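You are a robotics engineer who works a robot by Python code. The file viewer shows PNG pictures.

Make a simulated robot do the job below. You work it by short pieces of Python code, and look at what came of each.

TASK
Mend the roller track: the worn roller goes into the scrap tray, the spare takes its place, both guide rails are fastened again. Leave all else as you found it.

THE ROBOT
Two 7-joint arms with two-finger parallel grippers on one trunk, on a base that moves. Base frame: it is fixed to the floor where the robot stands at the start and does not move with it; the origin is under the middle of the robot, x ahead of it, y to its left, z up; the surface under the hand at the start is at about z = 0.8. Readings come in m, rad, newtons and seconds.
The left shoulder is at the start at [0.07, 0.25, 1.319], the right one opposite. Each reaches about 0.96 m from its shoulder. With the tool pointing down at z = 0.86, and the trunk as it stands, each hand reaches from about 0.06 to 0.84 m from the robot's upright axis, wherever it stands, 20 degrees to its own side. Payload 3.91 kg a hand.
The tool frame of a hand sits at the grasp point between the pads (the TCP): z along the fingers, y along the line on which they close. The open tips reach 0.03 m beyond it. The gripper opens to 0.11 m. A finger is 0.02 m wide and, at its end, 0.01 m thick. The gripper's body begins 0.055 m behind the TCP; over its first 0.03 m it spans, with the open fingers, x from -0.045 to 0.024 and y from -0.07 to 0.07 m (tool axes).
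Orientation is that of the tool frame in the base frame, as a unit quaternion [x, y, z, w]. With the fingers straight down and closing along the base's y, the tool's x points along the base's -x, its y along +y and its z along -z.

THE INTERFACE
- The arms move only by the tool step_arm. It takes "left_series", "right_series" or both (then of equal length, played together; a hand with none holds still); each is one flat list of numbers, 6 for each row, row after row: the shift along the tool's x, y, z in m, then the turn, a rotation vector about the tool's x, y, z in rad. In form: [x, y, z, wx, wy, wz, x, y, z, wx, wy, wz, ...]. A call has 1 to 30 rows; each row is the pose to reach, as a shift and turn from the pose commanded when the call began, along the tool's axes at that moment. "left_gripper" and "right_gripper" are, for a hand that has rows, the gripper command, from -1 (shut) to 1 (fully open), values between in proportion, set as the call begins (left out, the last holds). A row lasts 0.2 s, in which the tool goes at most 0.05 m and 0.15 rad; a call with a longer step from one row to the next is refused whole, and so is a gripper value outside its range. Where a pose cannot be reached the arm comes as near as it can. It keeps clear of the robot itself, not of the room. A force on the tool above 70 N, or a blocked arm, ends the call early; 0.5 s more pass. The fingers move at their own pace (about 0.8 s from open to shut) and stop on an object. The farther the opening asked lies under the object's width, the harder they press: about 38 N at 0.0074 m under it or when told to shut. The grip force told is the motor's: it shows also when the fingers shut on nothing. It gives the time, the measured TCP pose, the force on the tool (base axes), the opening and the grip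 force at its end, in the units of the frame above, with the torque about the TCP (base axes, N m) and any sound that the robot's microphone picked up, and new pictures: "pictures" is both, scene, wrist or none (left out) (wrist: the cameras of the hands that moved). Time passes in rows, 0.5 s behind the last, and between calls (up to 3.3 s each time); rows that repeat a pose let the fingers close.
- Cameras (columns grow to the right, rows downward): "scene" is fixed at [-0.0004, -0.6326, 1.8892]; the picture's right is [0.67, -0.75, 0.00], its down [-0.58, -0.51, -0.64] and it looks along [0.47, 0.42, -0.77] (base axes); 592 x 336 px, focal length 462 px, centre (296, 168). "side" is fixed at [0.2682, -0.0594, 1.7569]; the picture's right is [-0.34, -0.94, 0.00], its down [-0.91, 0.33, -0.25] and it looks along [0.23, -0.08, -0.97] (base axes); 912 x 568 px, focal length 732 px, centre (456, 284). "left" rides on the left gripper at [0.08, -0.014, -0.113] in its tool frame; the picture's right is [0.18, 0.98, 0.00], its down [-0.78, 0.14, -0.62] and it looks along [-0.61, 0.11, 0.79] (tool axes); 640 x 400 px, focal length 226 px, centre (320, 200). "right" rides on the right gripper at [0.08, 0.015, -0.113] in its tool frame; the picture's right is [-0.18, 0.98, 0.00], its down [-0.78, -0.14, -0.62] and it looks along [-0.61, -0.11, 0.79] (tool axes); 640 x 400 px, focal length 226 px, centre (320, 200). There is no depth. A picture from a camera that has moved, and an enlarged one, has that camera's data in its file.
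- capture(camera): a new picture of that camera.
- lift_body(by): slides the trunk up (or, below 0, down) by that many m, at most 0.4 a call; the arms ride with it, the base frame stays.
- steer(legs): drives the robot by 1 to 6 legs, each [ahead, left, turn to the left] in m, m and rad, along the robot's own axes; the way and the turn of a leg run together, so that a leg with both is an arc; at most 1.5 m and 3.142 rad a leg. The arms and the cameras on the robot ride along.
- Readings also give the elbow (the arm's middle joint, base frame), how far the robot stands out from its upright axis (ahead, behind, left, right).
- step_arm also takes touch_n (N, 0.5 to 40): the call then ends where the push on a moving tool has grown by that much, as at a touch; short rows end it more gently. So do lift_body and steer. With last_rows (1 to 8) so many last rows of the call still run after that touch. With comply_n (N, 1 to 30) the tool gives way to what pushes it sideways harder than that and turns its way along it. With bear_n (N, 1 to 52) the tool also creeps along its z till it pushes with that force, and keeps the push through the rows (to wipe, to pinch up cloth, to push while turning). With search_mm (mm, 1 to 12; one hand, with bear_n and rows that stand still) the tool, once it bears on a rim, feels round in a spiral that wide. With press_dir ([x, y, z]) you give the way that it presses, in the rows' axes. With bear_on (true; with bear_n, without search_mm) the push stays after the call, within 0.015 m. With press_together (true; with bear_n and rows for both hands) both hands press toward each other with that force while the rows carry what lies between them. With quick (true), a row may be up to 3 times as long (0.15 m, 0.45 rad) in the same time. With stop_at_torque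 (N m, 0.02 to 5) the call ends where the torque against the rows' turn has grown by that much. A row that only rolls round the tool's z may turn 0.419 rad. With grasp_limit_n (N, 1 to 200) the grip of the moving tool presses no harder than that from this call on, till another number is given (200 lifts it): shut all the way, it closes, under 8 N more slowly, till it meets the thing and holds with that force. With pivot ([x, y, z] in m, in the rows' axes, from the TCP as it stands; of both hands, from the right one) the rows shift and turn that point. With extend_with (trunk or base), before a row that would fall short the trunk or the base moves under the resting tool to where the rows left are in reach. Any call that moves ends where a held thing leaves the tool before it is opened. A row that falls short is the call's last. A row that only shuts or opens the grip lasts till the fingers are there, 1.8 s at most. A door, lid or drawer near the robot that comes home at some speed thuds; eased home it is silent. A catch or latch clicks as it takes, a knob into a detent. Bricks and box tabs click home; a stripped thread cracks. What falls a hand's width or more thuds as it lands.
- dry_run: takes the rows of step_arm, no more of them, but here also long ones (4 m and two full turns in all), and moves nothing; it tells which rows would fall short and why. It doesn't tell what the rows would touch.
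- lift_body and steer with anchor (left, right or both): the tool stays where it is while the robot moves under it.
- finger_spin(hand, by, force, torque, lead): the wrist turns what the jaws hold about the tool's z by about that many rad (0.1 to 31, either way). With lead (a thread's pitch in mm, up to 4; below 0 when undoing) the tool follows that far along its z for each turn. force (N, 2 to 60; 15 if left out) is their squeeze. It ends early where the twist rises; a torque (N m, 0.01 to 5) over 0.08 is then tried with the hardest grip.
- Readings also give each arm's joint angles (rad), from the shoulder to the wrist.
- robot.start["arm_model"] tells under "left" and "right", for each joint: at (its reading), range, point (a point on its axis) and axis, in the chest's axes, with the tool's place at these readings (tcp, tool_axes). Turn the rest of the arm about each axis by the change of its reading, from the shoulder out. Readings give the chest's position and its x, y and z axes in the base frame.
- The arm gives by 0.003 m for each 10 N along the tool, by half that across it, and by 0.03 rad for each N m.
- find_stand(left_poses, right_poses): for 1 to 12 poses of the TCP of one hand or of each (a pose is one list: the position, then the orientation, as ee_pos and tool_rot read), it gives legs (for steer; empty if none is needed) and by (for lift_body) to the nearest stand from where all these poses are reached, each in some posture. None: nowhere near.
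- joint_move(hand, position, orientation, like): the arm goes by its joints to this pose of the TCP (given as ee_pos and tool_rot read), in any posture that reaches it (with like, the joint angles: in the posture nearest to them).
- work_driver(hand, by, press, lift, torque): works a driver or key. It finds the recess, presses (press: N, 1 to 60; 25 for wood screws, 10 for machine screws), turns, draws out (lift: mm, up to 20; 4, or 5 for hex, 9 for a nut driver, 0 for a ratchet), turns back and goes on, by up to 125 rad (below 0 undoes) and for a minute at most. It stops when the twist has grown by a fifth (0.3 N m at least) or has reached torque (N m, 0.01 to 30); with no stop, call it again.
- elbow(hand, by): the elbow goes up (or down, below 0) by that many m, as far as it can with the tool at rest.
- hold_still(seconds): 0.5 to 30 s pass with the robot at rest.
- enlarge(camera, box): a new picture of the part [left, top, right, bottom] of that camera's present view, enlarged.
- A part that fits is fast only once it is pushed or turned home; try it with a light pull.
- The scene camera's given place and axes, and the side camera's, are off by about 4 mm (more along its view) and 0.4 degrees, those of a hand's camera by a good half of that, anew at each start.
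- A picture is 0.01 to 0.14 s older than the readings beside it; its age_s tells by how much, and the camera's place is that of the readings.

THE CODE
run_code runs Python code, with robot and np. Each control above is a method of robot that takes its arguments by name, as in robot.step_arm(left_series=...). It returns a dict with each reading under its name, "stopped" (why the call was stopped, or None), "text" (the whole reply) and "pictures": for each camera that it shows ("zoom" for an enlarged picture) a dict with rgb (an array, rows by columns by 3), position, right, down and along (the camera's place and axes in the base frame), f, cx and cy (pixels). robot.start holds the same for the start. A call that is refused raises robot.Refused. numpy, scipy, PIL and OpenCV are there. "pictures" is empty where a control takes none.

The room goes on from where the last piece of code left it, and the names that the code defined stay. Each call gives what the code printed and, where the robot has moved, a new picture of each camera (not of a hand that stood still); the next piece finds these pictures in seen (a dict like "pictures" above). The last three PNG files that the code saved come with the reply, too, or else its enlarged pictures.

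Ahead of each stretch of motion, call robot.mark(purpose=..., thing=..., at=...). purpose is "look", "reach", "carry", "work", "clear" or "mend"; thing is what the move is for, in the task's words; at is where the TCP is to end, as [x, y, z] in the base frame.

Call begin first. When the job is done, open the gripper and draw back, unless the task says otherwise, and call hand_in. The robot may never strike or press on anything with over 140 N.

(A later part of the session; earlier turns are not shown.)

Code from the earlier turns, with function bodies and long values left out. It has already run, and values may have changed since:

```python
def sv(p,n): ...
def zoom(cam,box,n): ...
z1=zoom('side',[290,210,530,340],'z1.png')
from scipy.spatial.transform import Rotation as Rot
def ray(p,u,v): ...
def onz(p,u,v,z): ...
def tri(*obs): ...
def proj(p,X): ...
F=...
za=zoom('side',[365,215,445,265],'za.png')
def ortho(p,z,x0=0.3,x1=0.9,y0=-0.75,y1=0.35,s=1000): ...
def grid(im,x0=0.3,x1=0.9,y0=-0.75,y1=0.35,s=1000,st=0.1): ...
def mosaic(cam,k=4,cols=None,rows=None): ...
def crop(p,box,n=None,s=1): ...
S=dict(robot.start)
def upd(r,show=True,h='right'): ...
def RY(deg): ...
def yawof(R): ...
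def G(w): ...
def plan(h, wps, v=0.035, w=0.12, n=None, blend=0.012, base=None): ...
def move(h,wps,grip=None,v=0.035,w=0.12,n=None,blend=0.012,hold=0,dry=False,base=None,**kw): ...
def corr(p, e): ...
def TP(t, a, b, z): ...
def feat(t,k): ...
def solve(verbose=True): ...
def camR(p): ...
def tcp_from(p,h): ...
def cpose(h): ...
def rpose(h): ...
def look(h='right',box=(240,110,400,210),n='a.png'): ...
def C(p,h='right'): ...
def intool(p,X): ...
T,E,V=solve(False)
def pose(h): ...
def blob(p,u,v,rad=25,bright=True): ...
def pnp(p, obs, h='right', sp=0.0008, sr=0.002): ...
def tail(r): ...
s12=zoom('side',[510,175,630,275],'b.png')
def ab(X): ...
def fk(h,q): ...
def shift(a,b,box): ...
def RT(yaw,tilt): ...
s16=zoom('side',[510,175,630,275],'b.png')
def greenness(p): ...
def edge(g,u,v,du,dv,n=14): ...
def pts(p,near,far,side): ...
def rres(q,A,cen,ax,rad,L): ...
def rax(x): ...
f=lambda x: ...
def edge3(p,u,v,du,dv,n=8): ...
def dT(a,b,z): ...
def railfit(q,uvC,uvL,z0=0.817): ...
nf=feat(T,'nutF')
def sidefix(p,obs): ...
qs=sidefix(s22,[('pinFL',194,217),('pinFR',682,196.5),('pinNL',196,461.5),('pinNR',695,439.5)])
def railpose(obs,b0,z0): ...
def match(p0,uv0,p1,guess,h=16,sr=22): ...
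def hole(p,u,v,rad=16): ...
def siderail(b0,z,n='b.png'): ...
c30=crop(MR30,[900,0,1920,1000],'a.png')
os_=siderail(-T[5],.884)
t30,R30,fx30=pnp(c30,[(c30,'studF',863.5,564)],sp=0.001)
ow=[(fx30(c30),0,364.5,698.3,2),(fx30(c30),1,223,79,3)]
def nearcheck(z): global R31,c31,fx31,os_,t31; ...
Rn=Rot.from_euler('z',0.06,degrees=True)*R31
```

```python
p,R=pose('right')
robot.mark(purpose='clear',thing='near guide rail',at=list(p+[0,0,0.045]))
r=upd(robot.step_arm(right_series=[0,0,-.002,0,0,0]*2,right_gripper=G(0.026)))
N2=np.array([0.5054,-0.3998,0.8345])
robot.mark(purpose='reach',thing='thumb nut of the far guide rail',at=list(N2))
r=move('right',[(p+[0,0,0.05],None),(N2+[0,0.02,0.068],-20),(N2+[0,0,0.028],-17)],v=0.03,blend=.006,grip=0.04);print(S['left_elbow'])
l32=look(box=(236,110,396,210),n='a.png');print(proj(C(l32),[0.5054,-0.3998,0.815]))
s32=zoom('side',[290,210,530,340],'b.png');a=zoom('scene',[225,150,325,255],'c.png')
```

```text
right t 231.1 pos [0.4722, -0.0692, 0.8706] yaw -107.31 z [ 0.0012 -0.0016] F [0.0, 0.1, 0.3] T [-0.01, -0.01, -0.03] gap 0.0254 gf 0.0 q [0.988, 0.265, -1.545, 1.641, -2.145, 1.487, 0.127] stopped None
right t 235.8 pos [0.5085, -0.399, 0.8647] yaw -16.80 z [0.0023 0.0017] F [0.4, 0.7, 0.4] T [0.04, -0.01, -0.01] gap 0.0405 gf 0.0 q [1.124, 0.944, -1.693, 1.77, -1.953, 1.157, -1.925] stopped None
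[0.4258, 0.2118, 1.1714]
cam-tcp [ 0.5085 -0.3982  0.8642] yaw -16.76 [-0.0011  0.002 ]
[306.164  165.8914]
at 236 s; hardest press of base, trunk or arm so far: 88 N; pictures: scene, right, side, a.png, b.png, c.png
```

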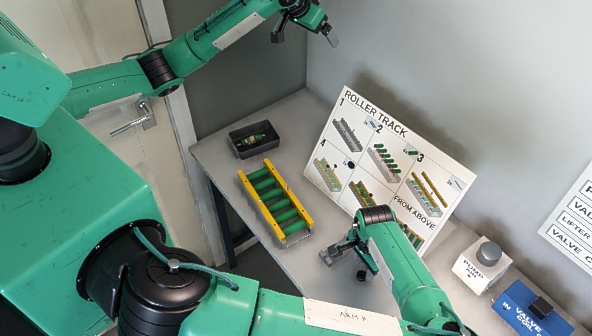

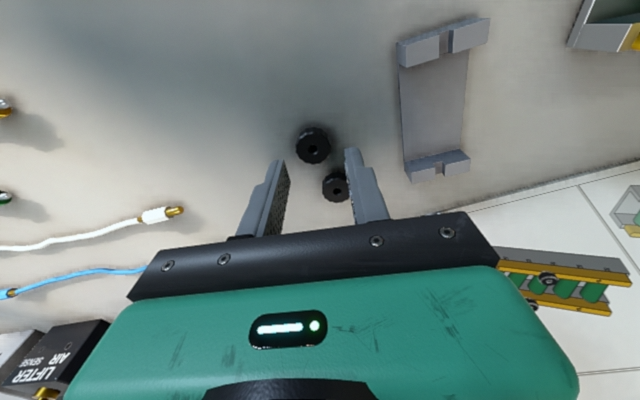

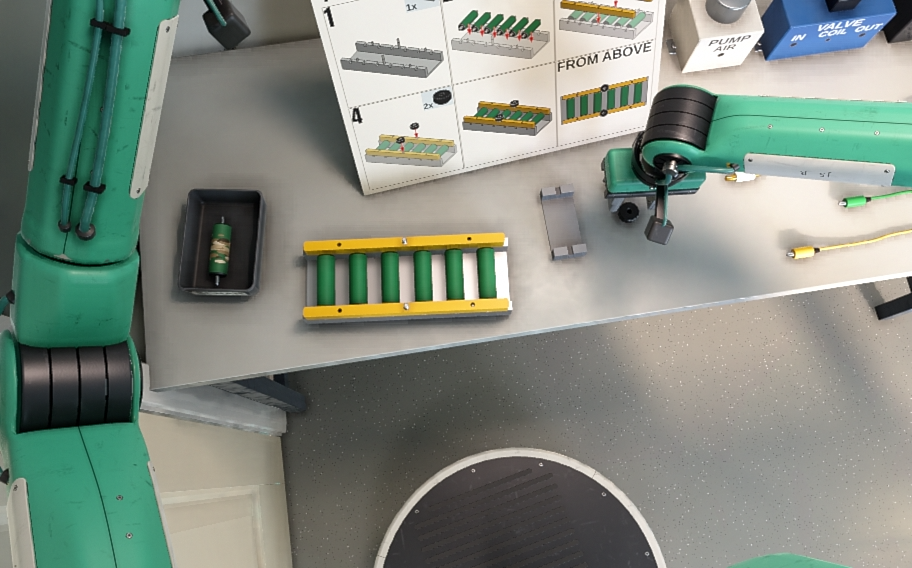

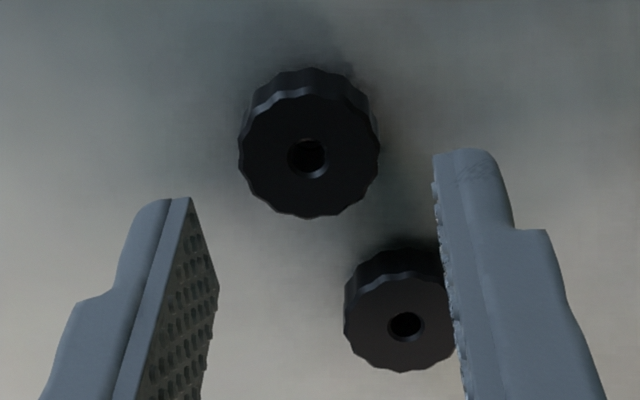

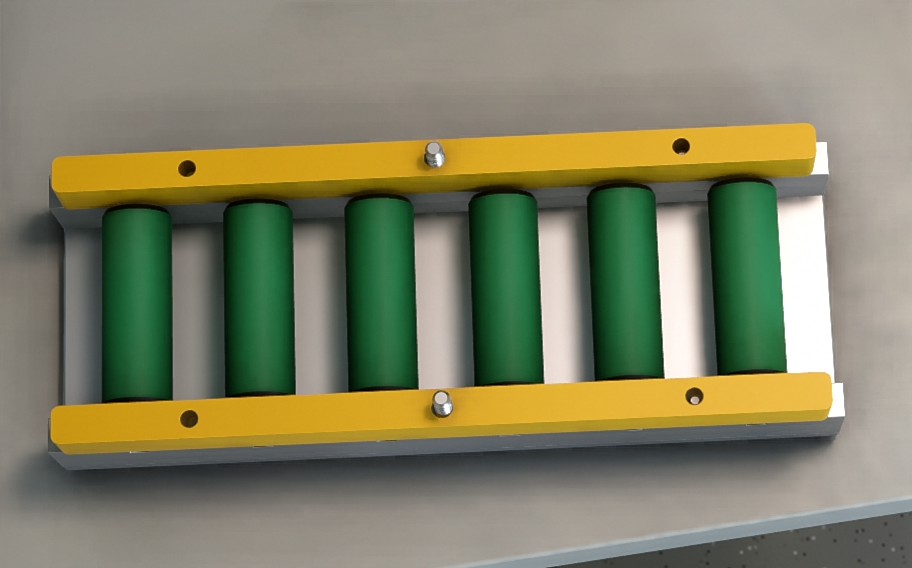

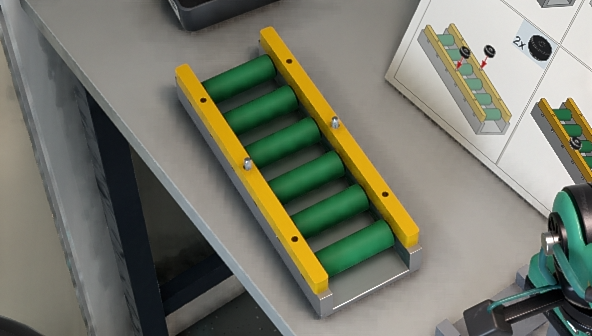

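```python
print(tri((C(l32),308,158.5),(C(s16,'side'),793.5,204)),tri((C(l32),406.5,327),(C(s12,'side'),719.5,39.5)))
a=onz(C(l32),308,158.5,0.8138);print(a,np.linalg.norm(onz(C(l32),237,156,0.8105)-onz(C(l32),381,145,0.8105)))
r=move('right',[([a[0],a[1],0.85],-17),([a[0],a[1],0.8335],-17)],v=0.008,blend=.003,base=(l32['tcp'],l32['R']),touch_n=4)
r=upd(robot.step_arm(right_series=[0]*6,right_gripper=-1,grasp_limit_n=25))
robot.mark(purpose='carry',thing='thumb nut of the far guide rail',at=[nf[0],nf[1],0.89])
p,R=pose('right');tg=np.array([nf[0],nf[1],0.906])+dT(-.001,0,0)
r=move('right',[(p+[0,0,0.04],None),(p+[0.005,0.03,0.085],-13),(tg+[-.002,-.005,0.014],15),(tg,15)],v=0.028,blend=.006);print(S['left_elbow'])
MR33=mosaic('right',rows=[0,1,2]);c33=crop(MR33,[700,0,2200,900],'a.png')
for k in('studN','studF','hFR','hFL','hNL','hNR'): print(k,proj(C(c33),feat(T,k)))
l33=look(box=(276,145,356,195),n='b.png')
s33=zoom('side',[365,215,445,265],'c.png')
```

```text
(array([ 0.5032, -0.3985,  0.8188]), [0.0009, 0.0009]) (array([ 0.5489, -0.399 ,  0.8166]), [0.0009, 0.0009])
[ 0.5047 -0.3991  0.8138] 0.02852520150374974
right t 237.7 pos [0.5032, -0.3996, 0.8331] yaw -16.80 z [0.0023 0.0017] F [-0.6, 0.2, -0.3] T [0.0, 0.0, 0.02] gap 0.0405 gf 0.1 q [1.079, 0.922, -1.707, 1.723, -1.984, 1.108, -1.929] stopped None
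right t 238.7 pos [0.503, -0.4, 0.8332] yaw -17.02 z [ 0.002  -0.0003] F [0.5, -0.2, -0.8] T [0.04, -0.01, -0.01] gap 0.026 gf 22.7 q [1.077, 0.922, -1.705, 1.723, -1.986, 1.108, -1.918] stopped None
right t 242.4 pos [0.5537, -0.0973, 0.9054] yaw 14.70 z [-0.002  -0.0003] F [0.3, 0.9, 0.8] T [0.01, 0.0, -0.03] gap 0.026 gf 22.5 q [1.236, 0.281, -1.7, 1.499, -1.887, 1.332, -2.119] stopped None
[0.4242, 0.211, 1.1738]
studN [801.6439  96.3108]
studF [571.6454 632.5953]
hFR [134.3472 446.4215]
hFL [927.1024 731.9562]
hNL [1231.2809  329.92  ]
hNR [ 190.2051 -217.3131]
cam-tcp [ 0.5545 -0.0975  0.9068] yaw 14.68 [-0.0007  0.0006]
at 242 s; hardest press of base, trunk or arm so far: 88 N; pictures: scene, right, side, a.png, b.png, c.png
```

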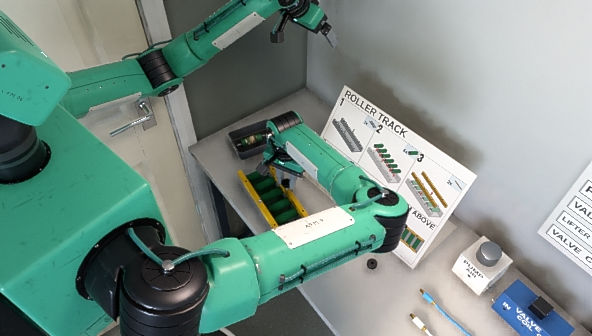

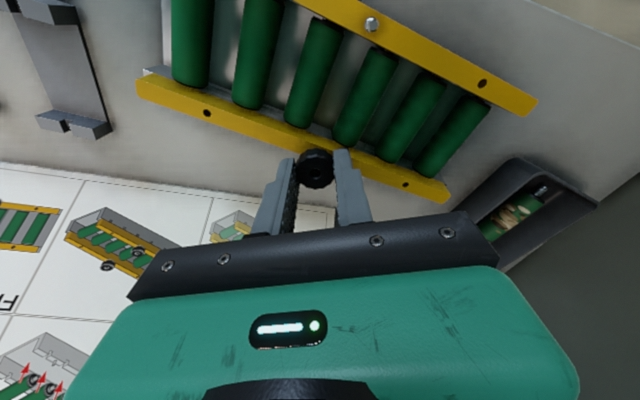

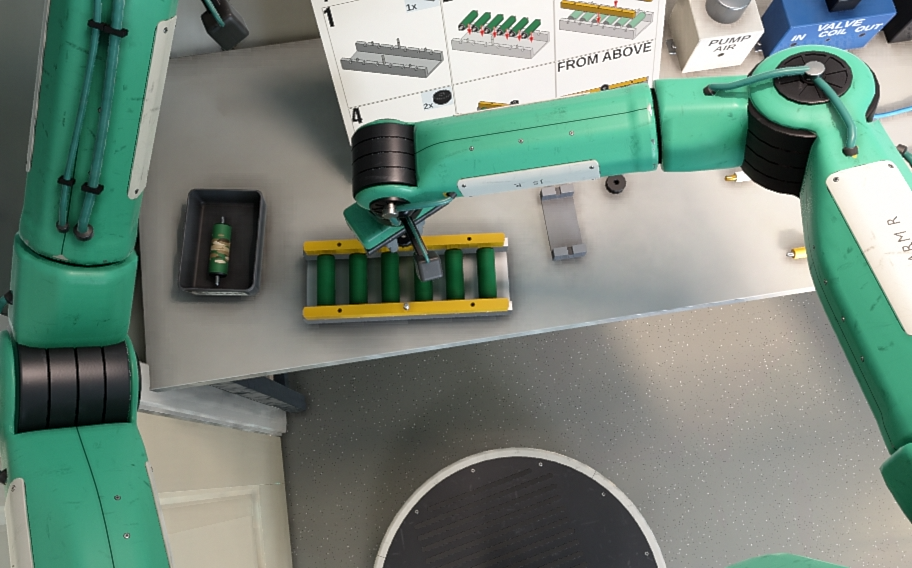

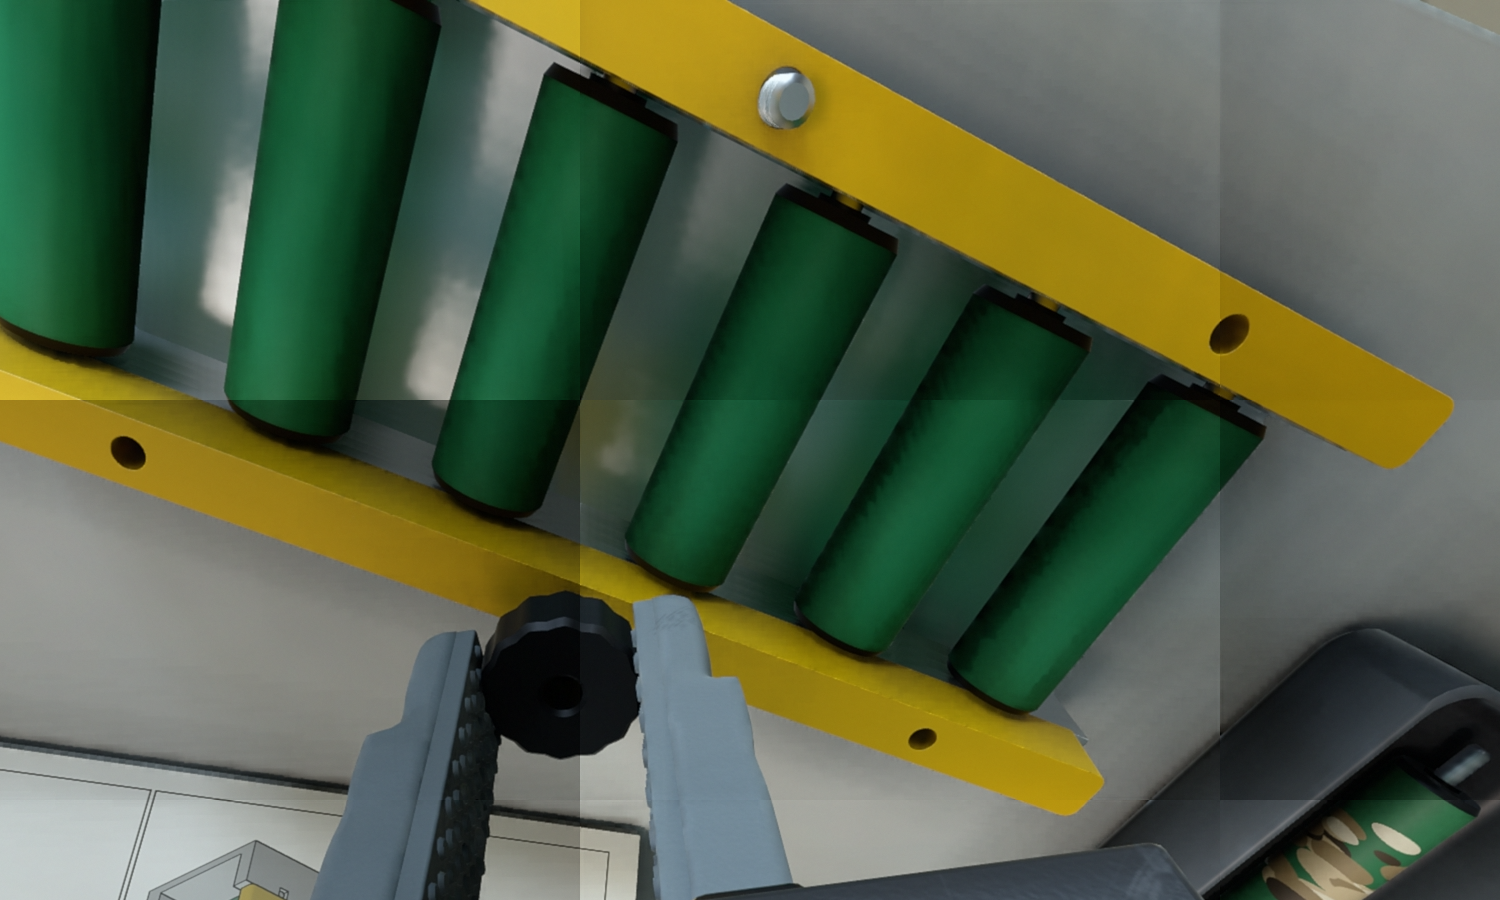

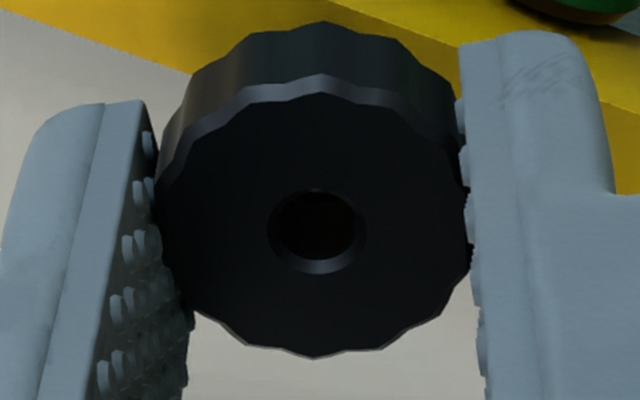

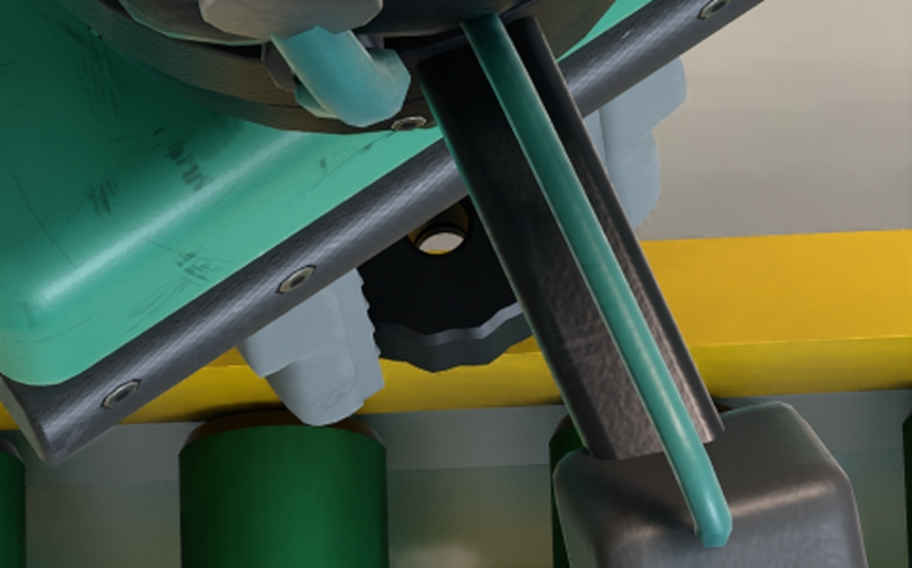

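```python
def newf(k,uv):
    u0,v0=[o[1:] for o in F[k] if o[0] is z1][0];q=C(s32,'side');return feat(T,k)+onz(q,*uv,T[3])-onz(q,u0,v0,T[3])
HF={k:newf(k,hole(s32,*uv)) for k,uv in(('hFL',(186.5,168.5)),('hFR',(681.3,146.3)),('hNL',(189.3,419)),('hNR',(694.5,396)))}
for k in HF: print(k,ab(HF[k]))
SN=feat(T,'studN')+dT(-.0002,0,0);SF=feat(T,'studF')+dT(-.0002,0,0)
t33,R33,fx33=pnp(c33,[(c33,SN,793,101.5),(c33,HF['hNL'],1229.5,333.5),(c33,HF['hFL'],922,738.7),(c33,HF['hFR'],128.3,453)],sp=0.002,sr=0.003)
qq=dict(C(s33,'side'));d=np.array([441+1.5,279])-proj(qq,SF);print(d);qq['cx']+=d[0];qq['cy']+=d[1]
X,e=tri((fx33(l33),316.5,230),(qq,439,219));print(ab(X),e,R33.inv().apply(X-t33))
for dz in(0.017,0.019,0.021):
    X=onz(fx33(l33),316.5,230,t33[2]-dz);print(dz,ab(X),R33.inv().apply(X-t33),'side',ab(onz(qq,439,219,t33[2]-dz)),'dia',np.linalg.norm(onz(fx33(l33),321,92,t33[2]-dz)-onz(fx33(l33),314,356,t33[2]-dz)))
print('ref dia',np.linalg.norm(onz(C(za,'side'),436,163,.8667)-onz(C(za,'side'),444,382,.8667)),ab(SF))
```

```text
hFL [0.084  0.0441 0.8522]
hFR [-0.0841  0.044   0.8522]
hNL [ 0.0844 -0.0431  0.8522]
hNR [-0.0839 -0.0434  0.8522]
pnp [ 0.554  -0.0964  0.9063] yaw 14.63 [ 0.0007 -0.0026] e [-0.0006  0.001  -0.0005 -0.0031 -0.0014 -0.0008] res [ 0.7 -2.1 -0.4  0.9 -1.6  0.1  0.9  1.7]
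[-0.6666  0.5918]
[-0.001   0.0425  0.887 ] [0.0004, 0.0004] [ 0.0002 -0.0005  0.0193]
0.017 [-0.0012  0.041   0.8893] [0.0016 0.0002 0.017 ] side [-0.0015  0.042   0.8893] dia 0.02556388203431367
0.019 [-0.0008  0.0422  0.8873] [ 0.0004 -0.      0.019 ] side [-0.0014  0.0426  0.8873] dia 0.02596120025532149
0.021 [-0.0004  0.0433  0.8853] [-0.0008 -0.0003  0.021 ] side [-0.0013  0.0433  0.8853] dia 0.026358518476329192
ref dia 0.025771902836616938 [-0.0002  0.0431  0.8643]
at 242 s; hardest press of base, trunk or arm so far: 88 N; pictures: none, as the robot has not moved
```

```python
NT=np.array([0.0003,-0.0002,0.019])
r=move('right',[(t33+dT(.0006,.0005,-.003),R33),(t33+dT(.0006,.0005,-.021),R33)],v=0.0022,blend=.001,base=(t33,R33),touch_n=4)
MR34=mosaic('right',rows=[0,1,2]);c34=crop(MR34,[700,0,2200,900],'a.png')
REF=[(SN,793,101.5),(HF['hNL'],1229.5,333.5),(HF['hFL'],922,738.7),(HF['hFR'],128.3,453)]
def repnp(c0,REF,c):
    ob=[]
    for X,u,v in REF:
        m=match(c0,(u,v),c,proj(C(c),X),h=22)
        if m[2]>.7: ob.append((c,X,m[0],m[1]))
    return pnp(c,ob,sp=0.002,sr=0.003)
t34,R34,fx34=repnp(c33,REF,c34);print(ab(t34+R34.apply(NT)))
l34=look(box=(276,145,356,195),n='b.png')
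s34=zoom('side',[365,215,445,265],'c.png')
```

```text
right t 244.3 pos [0.5542, -0.0947, 0.8954] yaw 15.17 z [-0.0003  0.002 ] F [0.1, -0.7, 0.3] T [-0.03, -0.01, 0.02] gap 0.026 gf 22.9 q [1.225, 0.272, -1.707, 1.48, -1.895, 1.319, -2.133] stopped stopped in row 7 (right hand): the force on the tool changed by as much as was asked; the commanded pose now lies on the row's line, as far along as the tool got
pnp [ 0.5546 -0.0952  0.8967] yaw 15.14 [-0.0018 -0.0029] e [-0.0008  0.0011  0.0003 -0.0014 -0.0001 -0.0017] res [ 0.5 -1.2  0.   0.3 -1.7  0.3  0.6  1.1]
[0.0005 0.0426 0.8777]
cam-tcp [ 0.5554 -0.0963  0.8964] yaw 15.24 [-0.0019 -0.0016]
at 244 s; hardest press of base, trunk or arm so far: 88 N; pictures: scene, right, side, a.png, b.png, c.png
```

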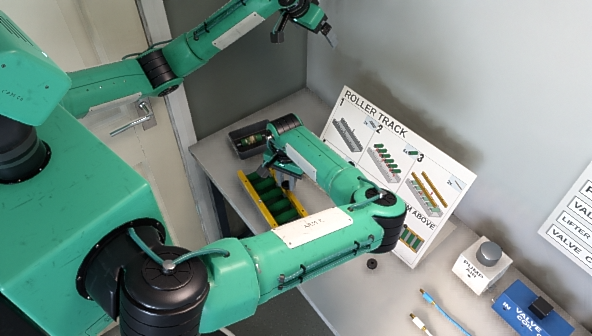

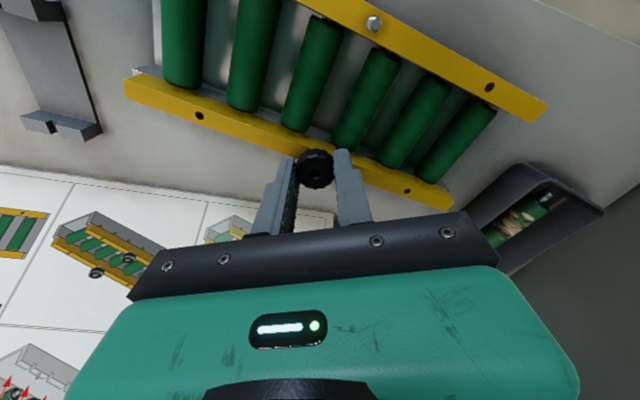

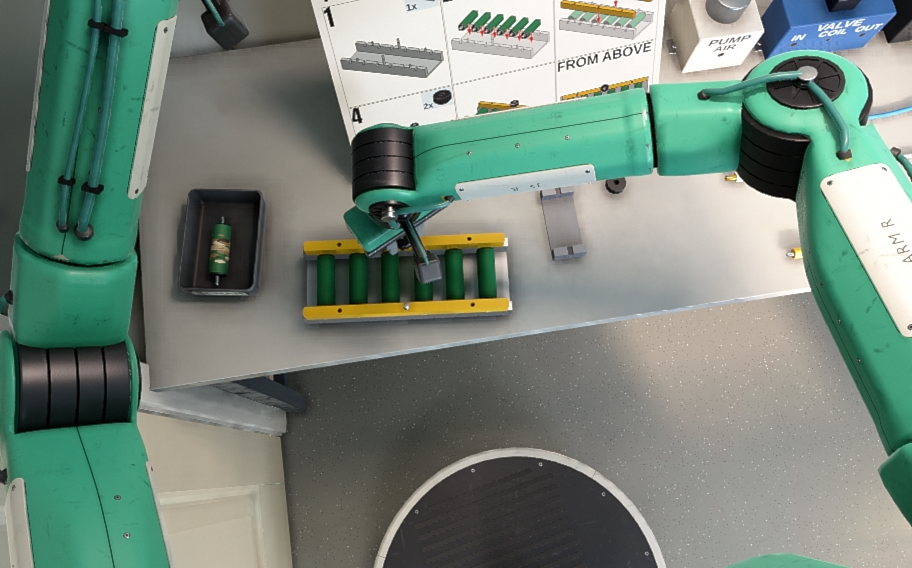

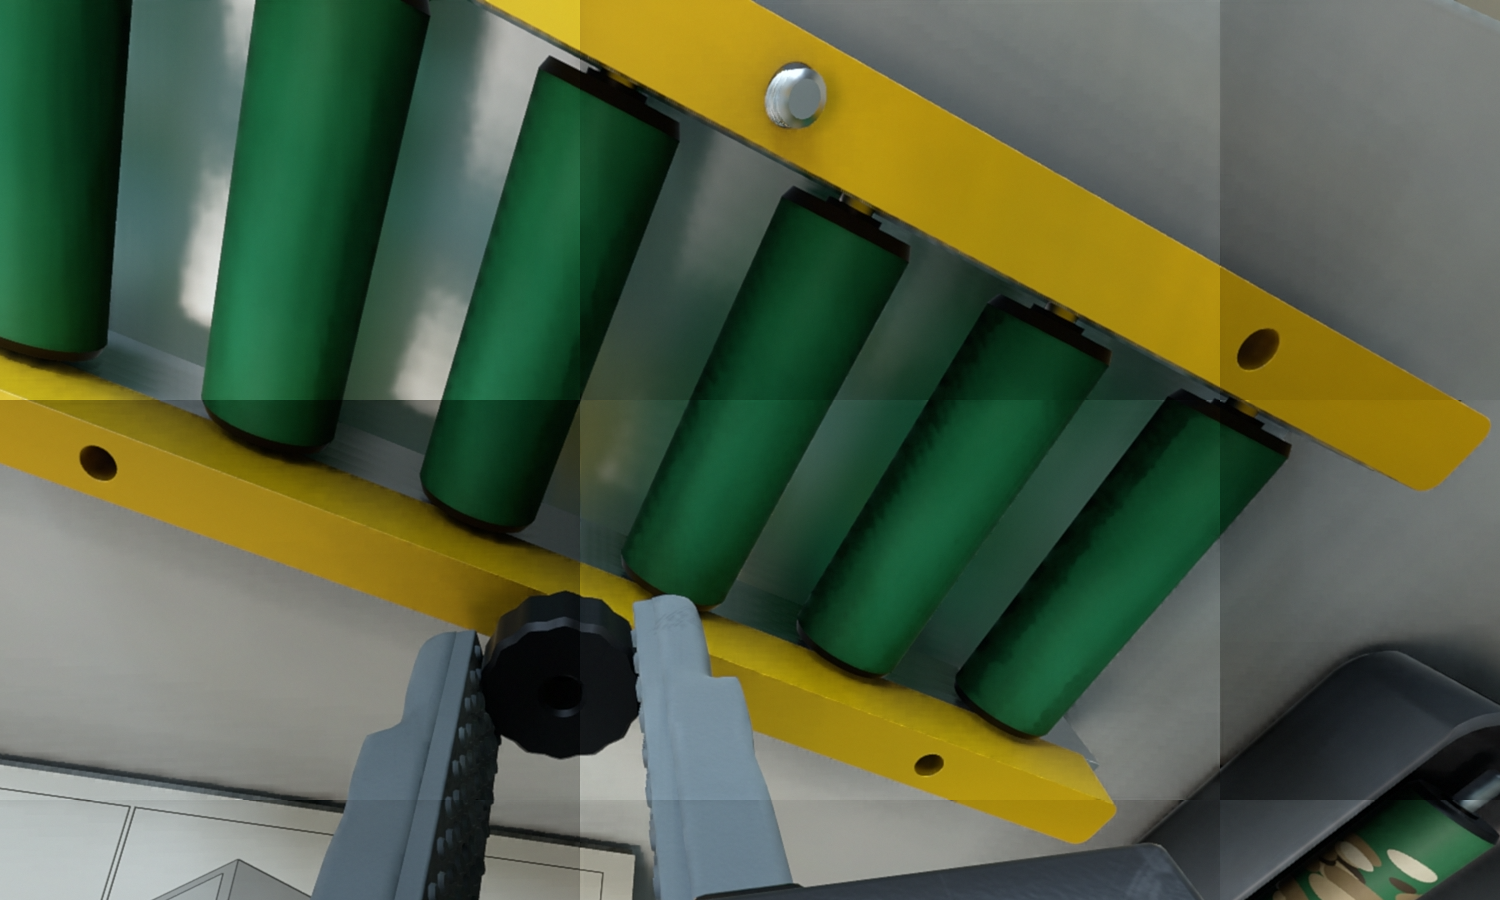

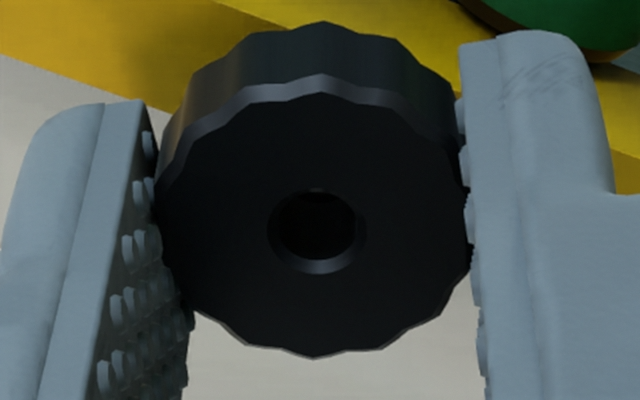

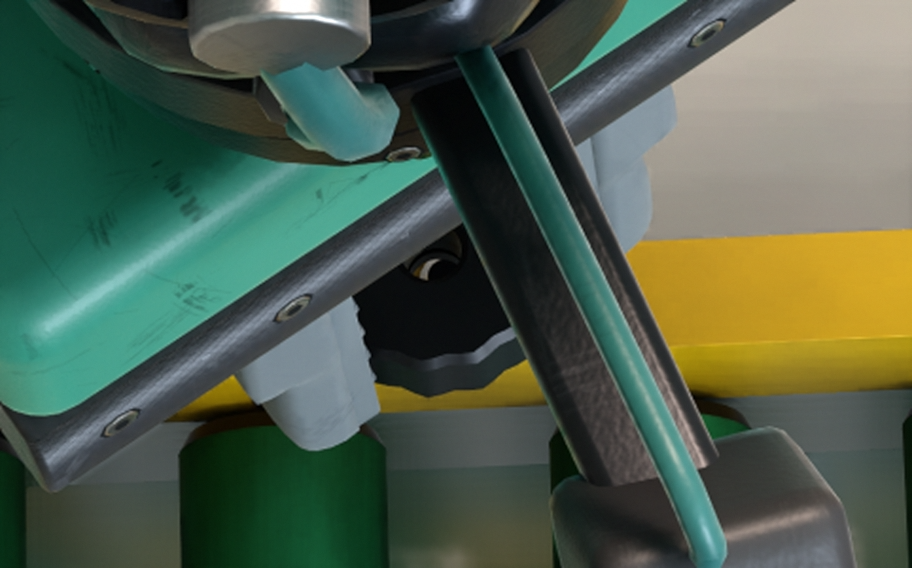

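```python
q=dict(qq);print('side',ab(onz(q,433,247,0.8777)))
r=move('right',[(t34+dT(-.0005,.0005,0),R34),(t34+dT(-.0005,.0005,-.011),R34)],v=0.0015,blend=.0003,base=(t34,R34),touch_n=6)
MR35=mosaic('right',rows=[0,1,2]);c35=crop(MR35,[700,0,2200,900])
t35,R35,fx35=repnp(c33,REF,c35);print(ab(t35+R35.apply(NT)))
l34=look(box=(276,145,356,195),n='b.png')
s34=zoom('side',[365,215,445,265],'c.png');a=zoom('scene',[265,170,310,200],'a.png')
```

```text
side [-0.0001  0.0426  0.8777]
right t 247.1 pos [0.5569, -0.0964, 0.8875] yaw 15.29 z [-0.0042  0.0015] F [-1.0, 1.4, -0.4] T [0.01, -0.01, 0.01] gap 0.026 gf 22.9 q [1.215, 0.271, -1.712, 1.464, -1.899, 1.306, -2.145] stopped stopped in row 10 (right hand): the force on the tool changed by as much as was asked; the commanded pose now lies on the row's line, as far along as the tool got
pnp [ 0.5558 -0.0963  0.8884] yaw 15.21 [-0.0047 -0.0024] e [-0.0014 -0.0006 -0.0004 -0.0032  0.0022  0.0002] res [ 0.6 -0.2  0.3 -0.4 -1.7 -0.1  0.2  0.8]
[-0.0002  0.0439  0.8694]
cam-tcp [ 0.5572 -0.0957  0.8889] yaw 15.20 [-0.0024  0.0008]
at 247 s; hardest press of base, trunk or arm so far: 88 N; pictures: scene, right, side, b.png, c.png, a.png
```

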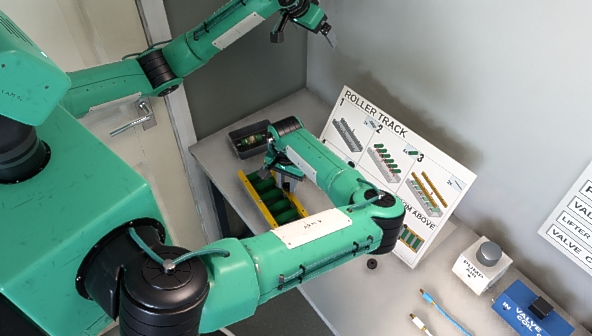

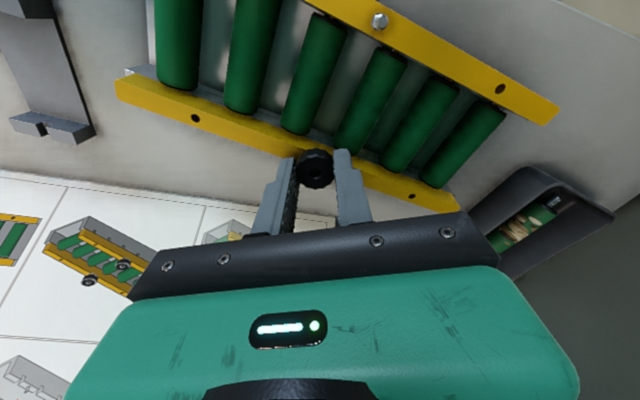

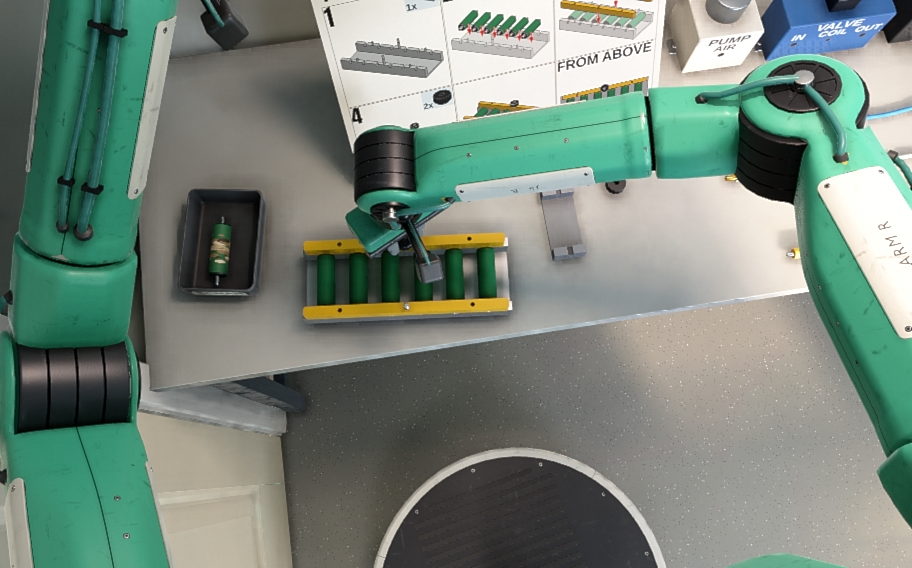

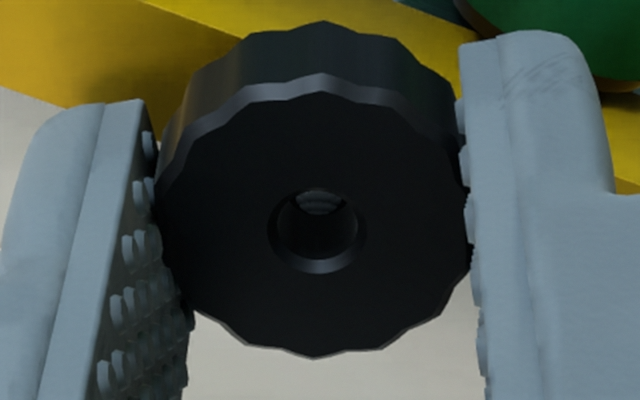

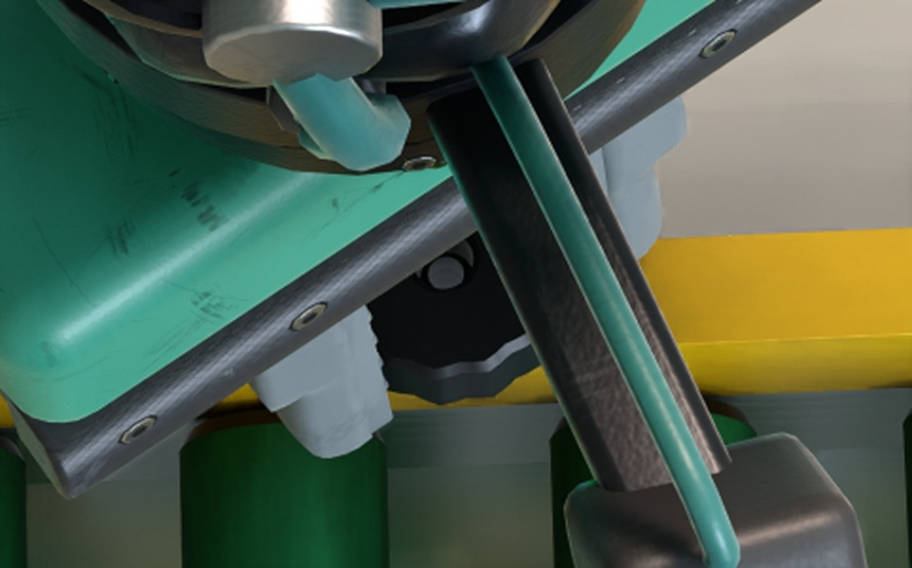

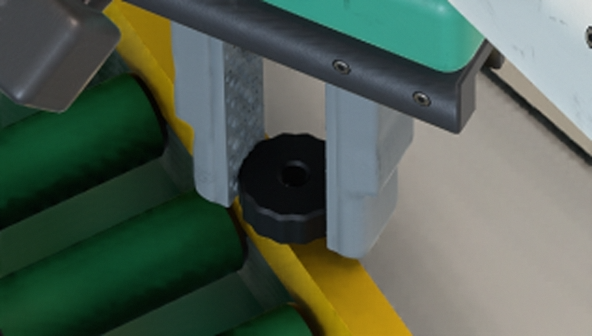

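```python
robot.mark(purpose='work',thing='thumb nut of the far guide rail',at=[nf[0],nf[1],0.885])
r=upd(robot.finger_spin(hand='right',by=24,force=20,lead=1.0,torque=0.08));tail(r);print(S['left_elbow'],S['right_elbow'])
l36=look(box=(236,120,396,220),n='a.png');s36=zoom('side',[290,210,530,340],'b.png');a=zoom('scene',[265,170,310,200],'c.png')
```

```text
right t 290.4 pos [0.5553, -0.0969, 0.8848] yaw -102.75 z [ 0.0016 -0.0116] F [-0.2, -0.6, -0.8] T [0.01, -0.02, 0.0] gap 0.0409 gf 0.0 q [1.15, 0.272, -1.63, 1.459, -1.974, 1.37, -0.103] stopped the twist at the wrist rose to the torque asked for
hardest press of base, trunk or arm so far: 88 N
stops so far: 3
fingers rolled: 18.762
strokes: 8
stopped: the twist at the wrist rose to the torque asked for
[0.4242, 0.211, 1.1738] [0.4167, -0.4323, 1.1603]
cam-tcp [ 0.5551 -0.0982  0.8847] yaw -102.82 [ 0.0039 -0.0107]
at 290 s; hardest press of base, trunk or arm so far: 88 N; pictures: scene, right, side, a.png, b.png, c.png
```

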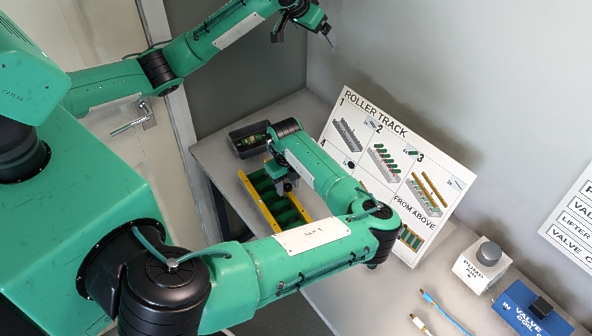

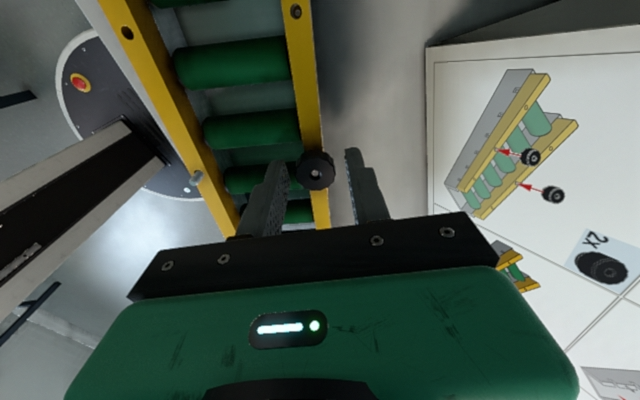

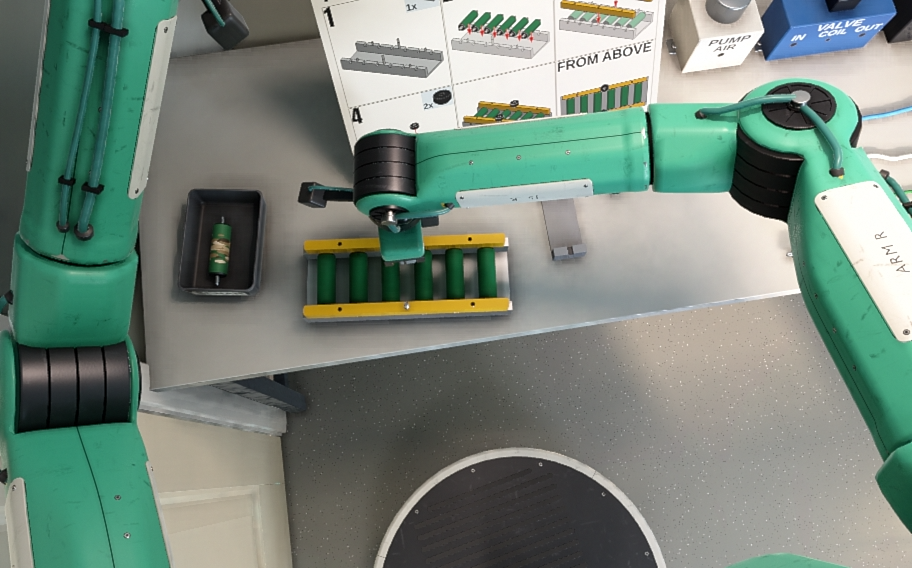

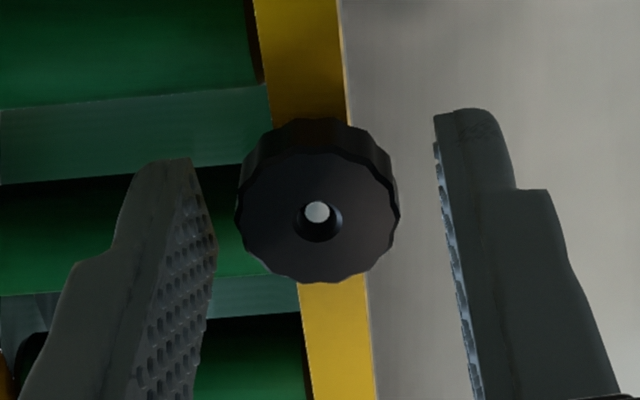

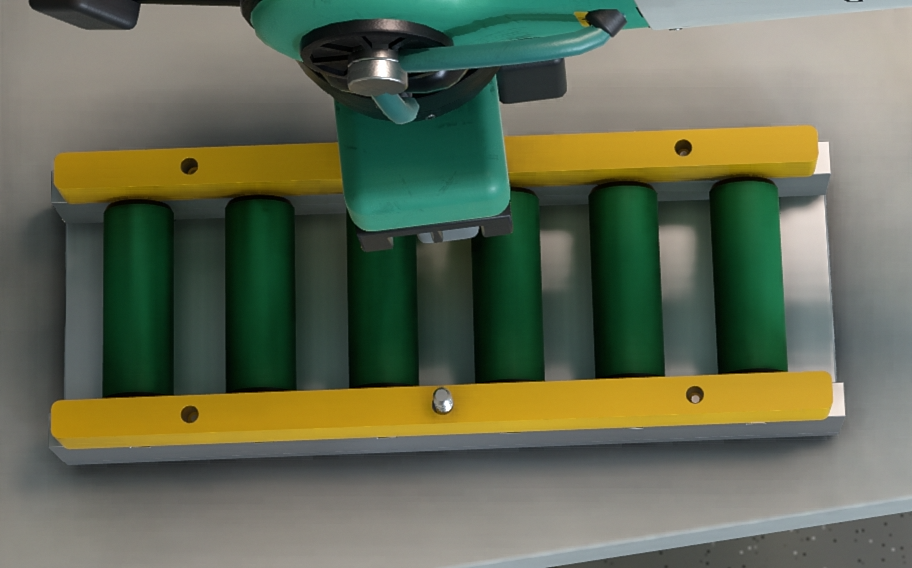

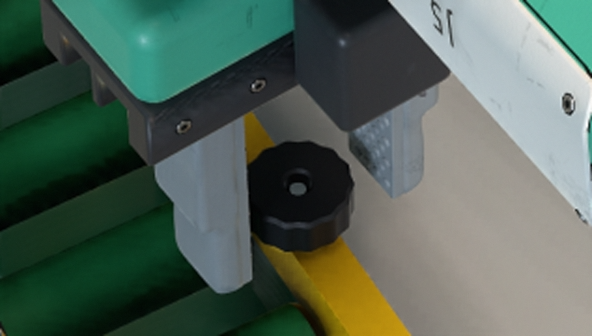

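```python
r=upd(robot.step_arm(right_series=[0]*6,right_gripper=-1,grasp_limit_n=200))
rows=[]
for i in range(1,21): rows+=[0,0,0,0,0,0.05*i]
r=upd(robot.step_arm(right_series=rows,bear_n=12,stop_at_torque=0.25));tail(r)
l37=look(box=(236,120,396,220),n='a.png');s37=zoom('side',[290,210,530,340],'b.png');a=zoom('scene',[265,170,310,200],'c.png')
```

```text
right t 291.0 pos [0.5552, -0.0967, 0.8849] yaw -102.66 z [ 0.0019 -0.0087] F [1.6, 0.2, 0.1] T [0.03, -0.05, -0.01] gap 0.0266 gf 38.5 q [1.15, 0.271, -1.63, 1.459, -1.974, 1.372, -0.103] stopped None
right t 294.8 pos [0.5552, -0.0967, 0.8848] yaw -122.77 z [ 0.0003 -0.0089] F [-3.0, -0.8, 0.2] T [0.01, 0.05, -0.17] gap 0.0266 gf 38.0 q [1.121, 0.272, -1.588, 1.456, -1.998, 1.398, 0.229] stopped stopped in row 8 (right hand): the torque grew by the amount asked; the commanded pose is now the measured one
hardest press of base, trunk or arm so far: 88 N
stops so far: 3
stopped in row 8 (right hand): the torque grew by the amount asked; the commanded pose is now the measured one
cam-tcp [ 0.5556 -0.0977  0.8832] yaw -122.71 [-0.0014 -0.0084]
at 295 s; hardest press of base, trunk or arm so far: 88 N; pictures: scene, right, side, a.png, b.png, c.png
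```

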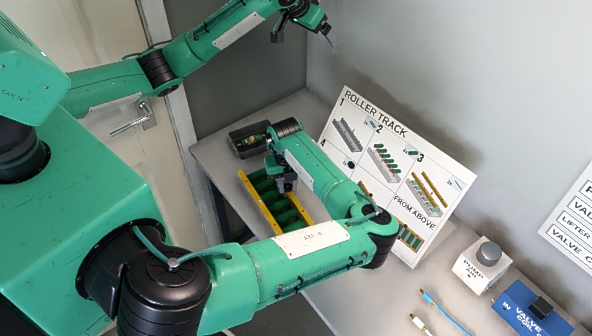

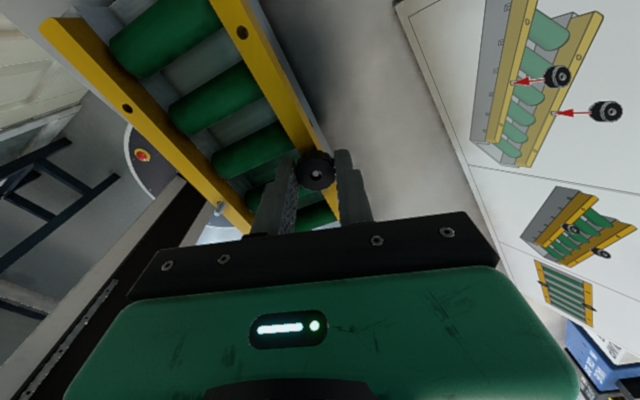

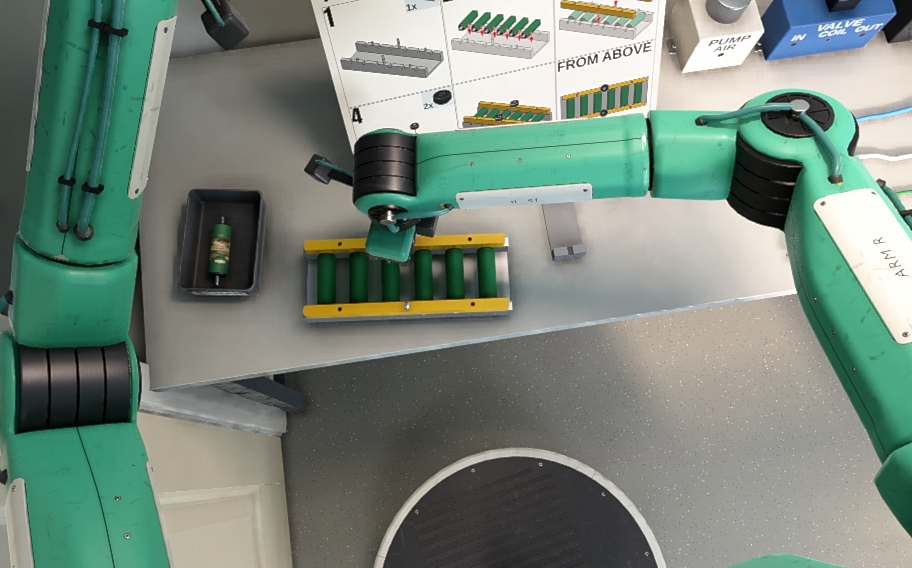

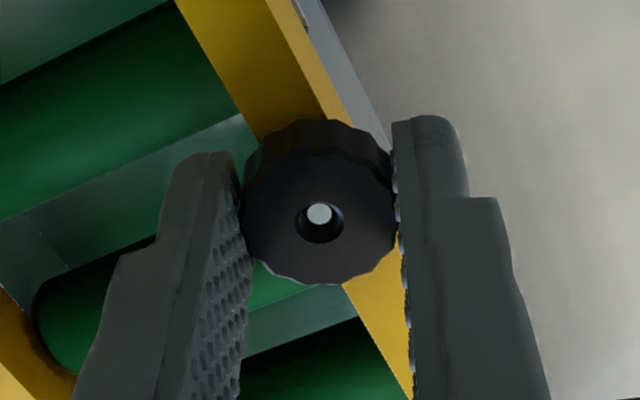

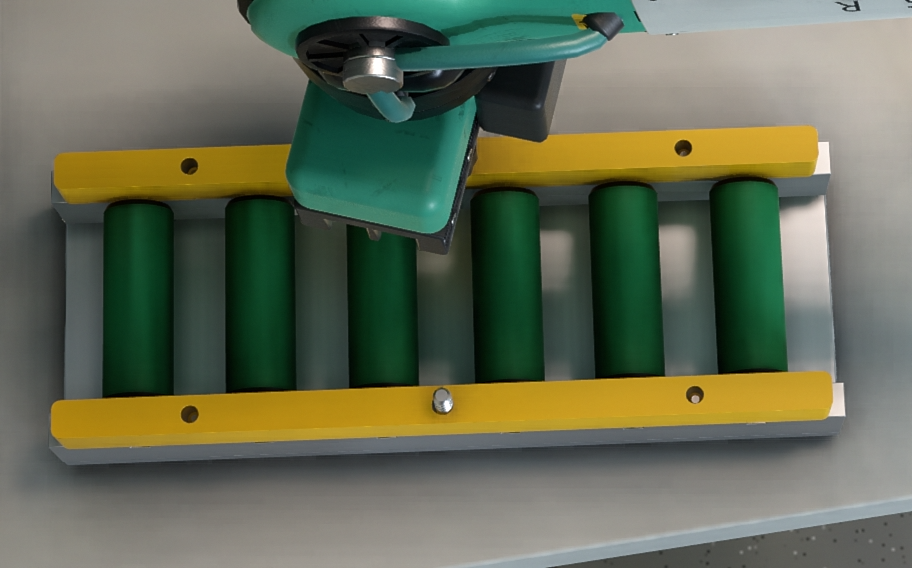

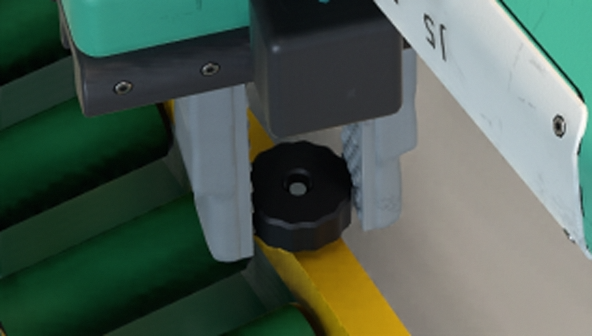

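```python
p,R=pose('right')
robot.mark(purpose='clear',thing='thumb nut of the far guide rail',at=list(p+[0,0,0.04]))
r=upd(robot.step_arm(right_series=[0]*6,right_gripper=G(0.04)))
N1=np.array([0.5485,-0.3995,0.8335])
robot.mark(purpose='reach',thing='thumb nut of the near guide rail',at=list(N1))
r=move('right',[(p+[0,0,0.04],None),(N1+[-0.008,0.05,0.085],-28),(N1+[-0.001,0,0.05],-17),(N1+[-0.001,0,0.028],-17)],v=0.03,blend=.006);print(S['left_elbow'])
l38=look(box=(236,110,396,210),n='a.png');print(proj(C(l38),[N1[0],N1[1],0.815]))
s38=zoom('side',[290,210,530,340],'b.png');a=zoom('side',[365,215,445,265],'c.png')
```

```text
right t 295.4 pos [0.5568, -0.0982, 0.8835] yaw -122.77 z [-0.0005 -0.0116] F [0.0, 0.5, 0.5] T [0.01, -0.02, -0.04] gap 0.0405 gf 0.1 q [1.121, 0.271, -1.588, 1.452, -1.997, 1.398, 0.227] stopped None
right t 300.3 pos [0.5483, -0.4009, 0.8604] yaw -16.80 z [-0.0034  0.0045] F [-0.4, -0.5, -0.2] T [0.01, -0.04, 0.03] gap 0.0405 gf 0.0 q [1.21, 0.873, -1.778, 1.637, -1.862, 1.108, -1.99] stopped None
[0.4264, 0.2089, 1.1714]
cam-tcp [ 0.549  -0.4001  0.8614] yaw -16.91 [-0.0019  0.0052]
[322.0564 179.397 ]
at 300 s; hardest press of base, trunk or arm so far: 88 N; pictures: scene, right, side, a.png, b.png, c.png
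```

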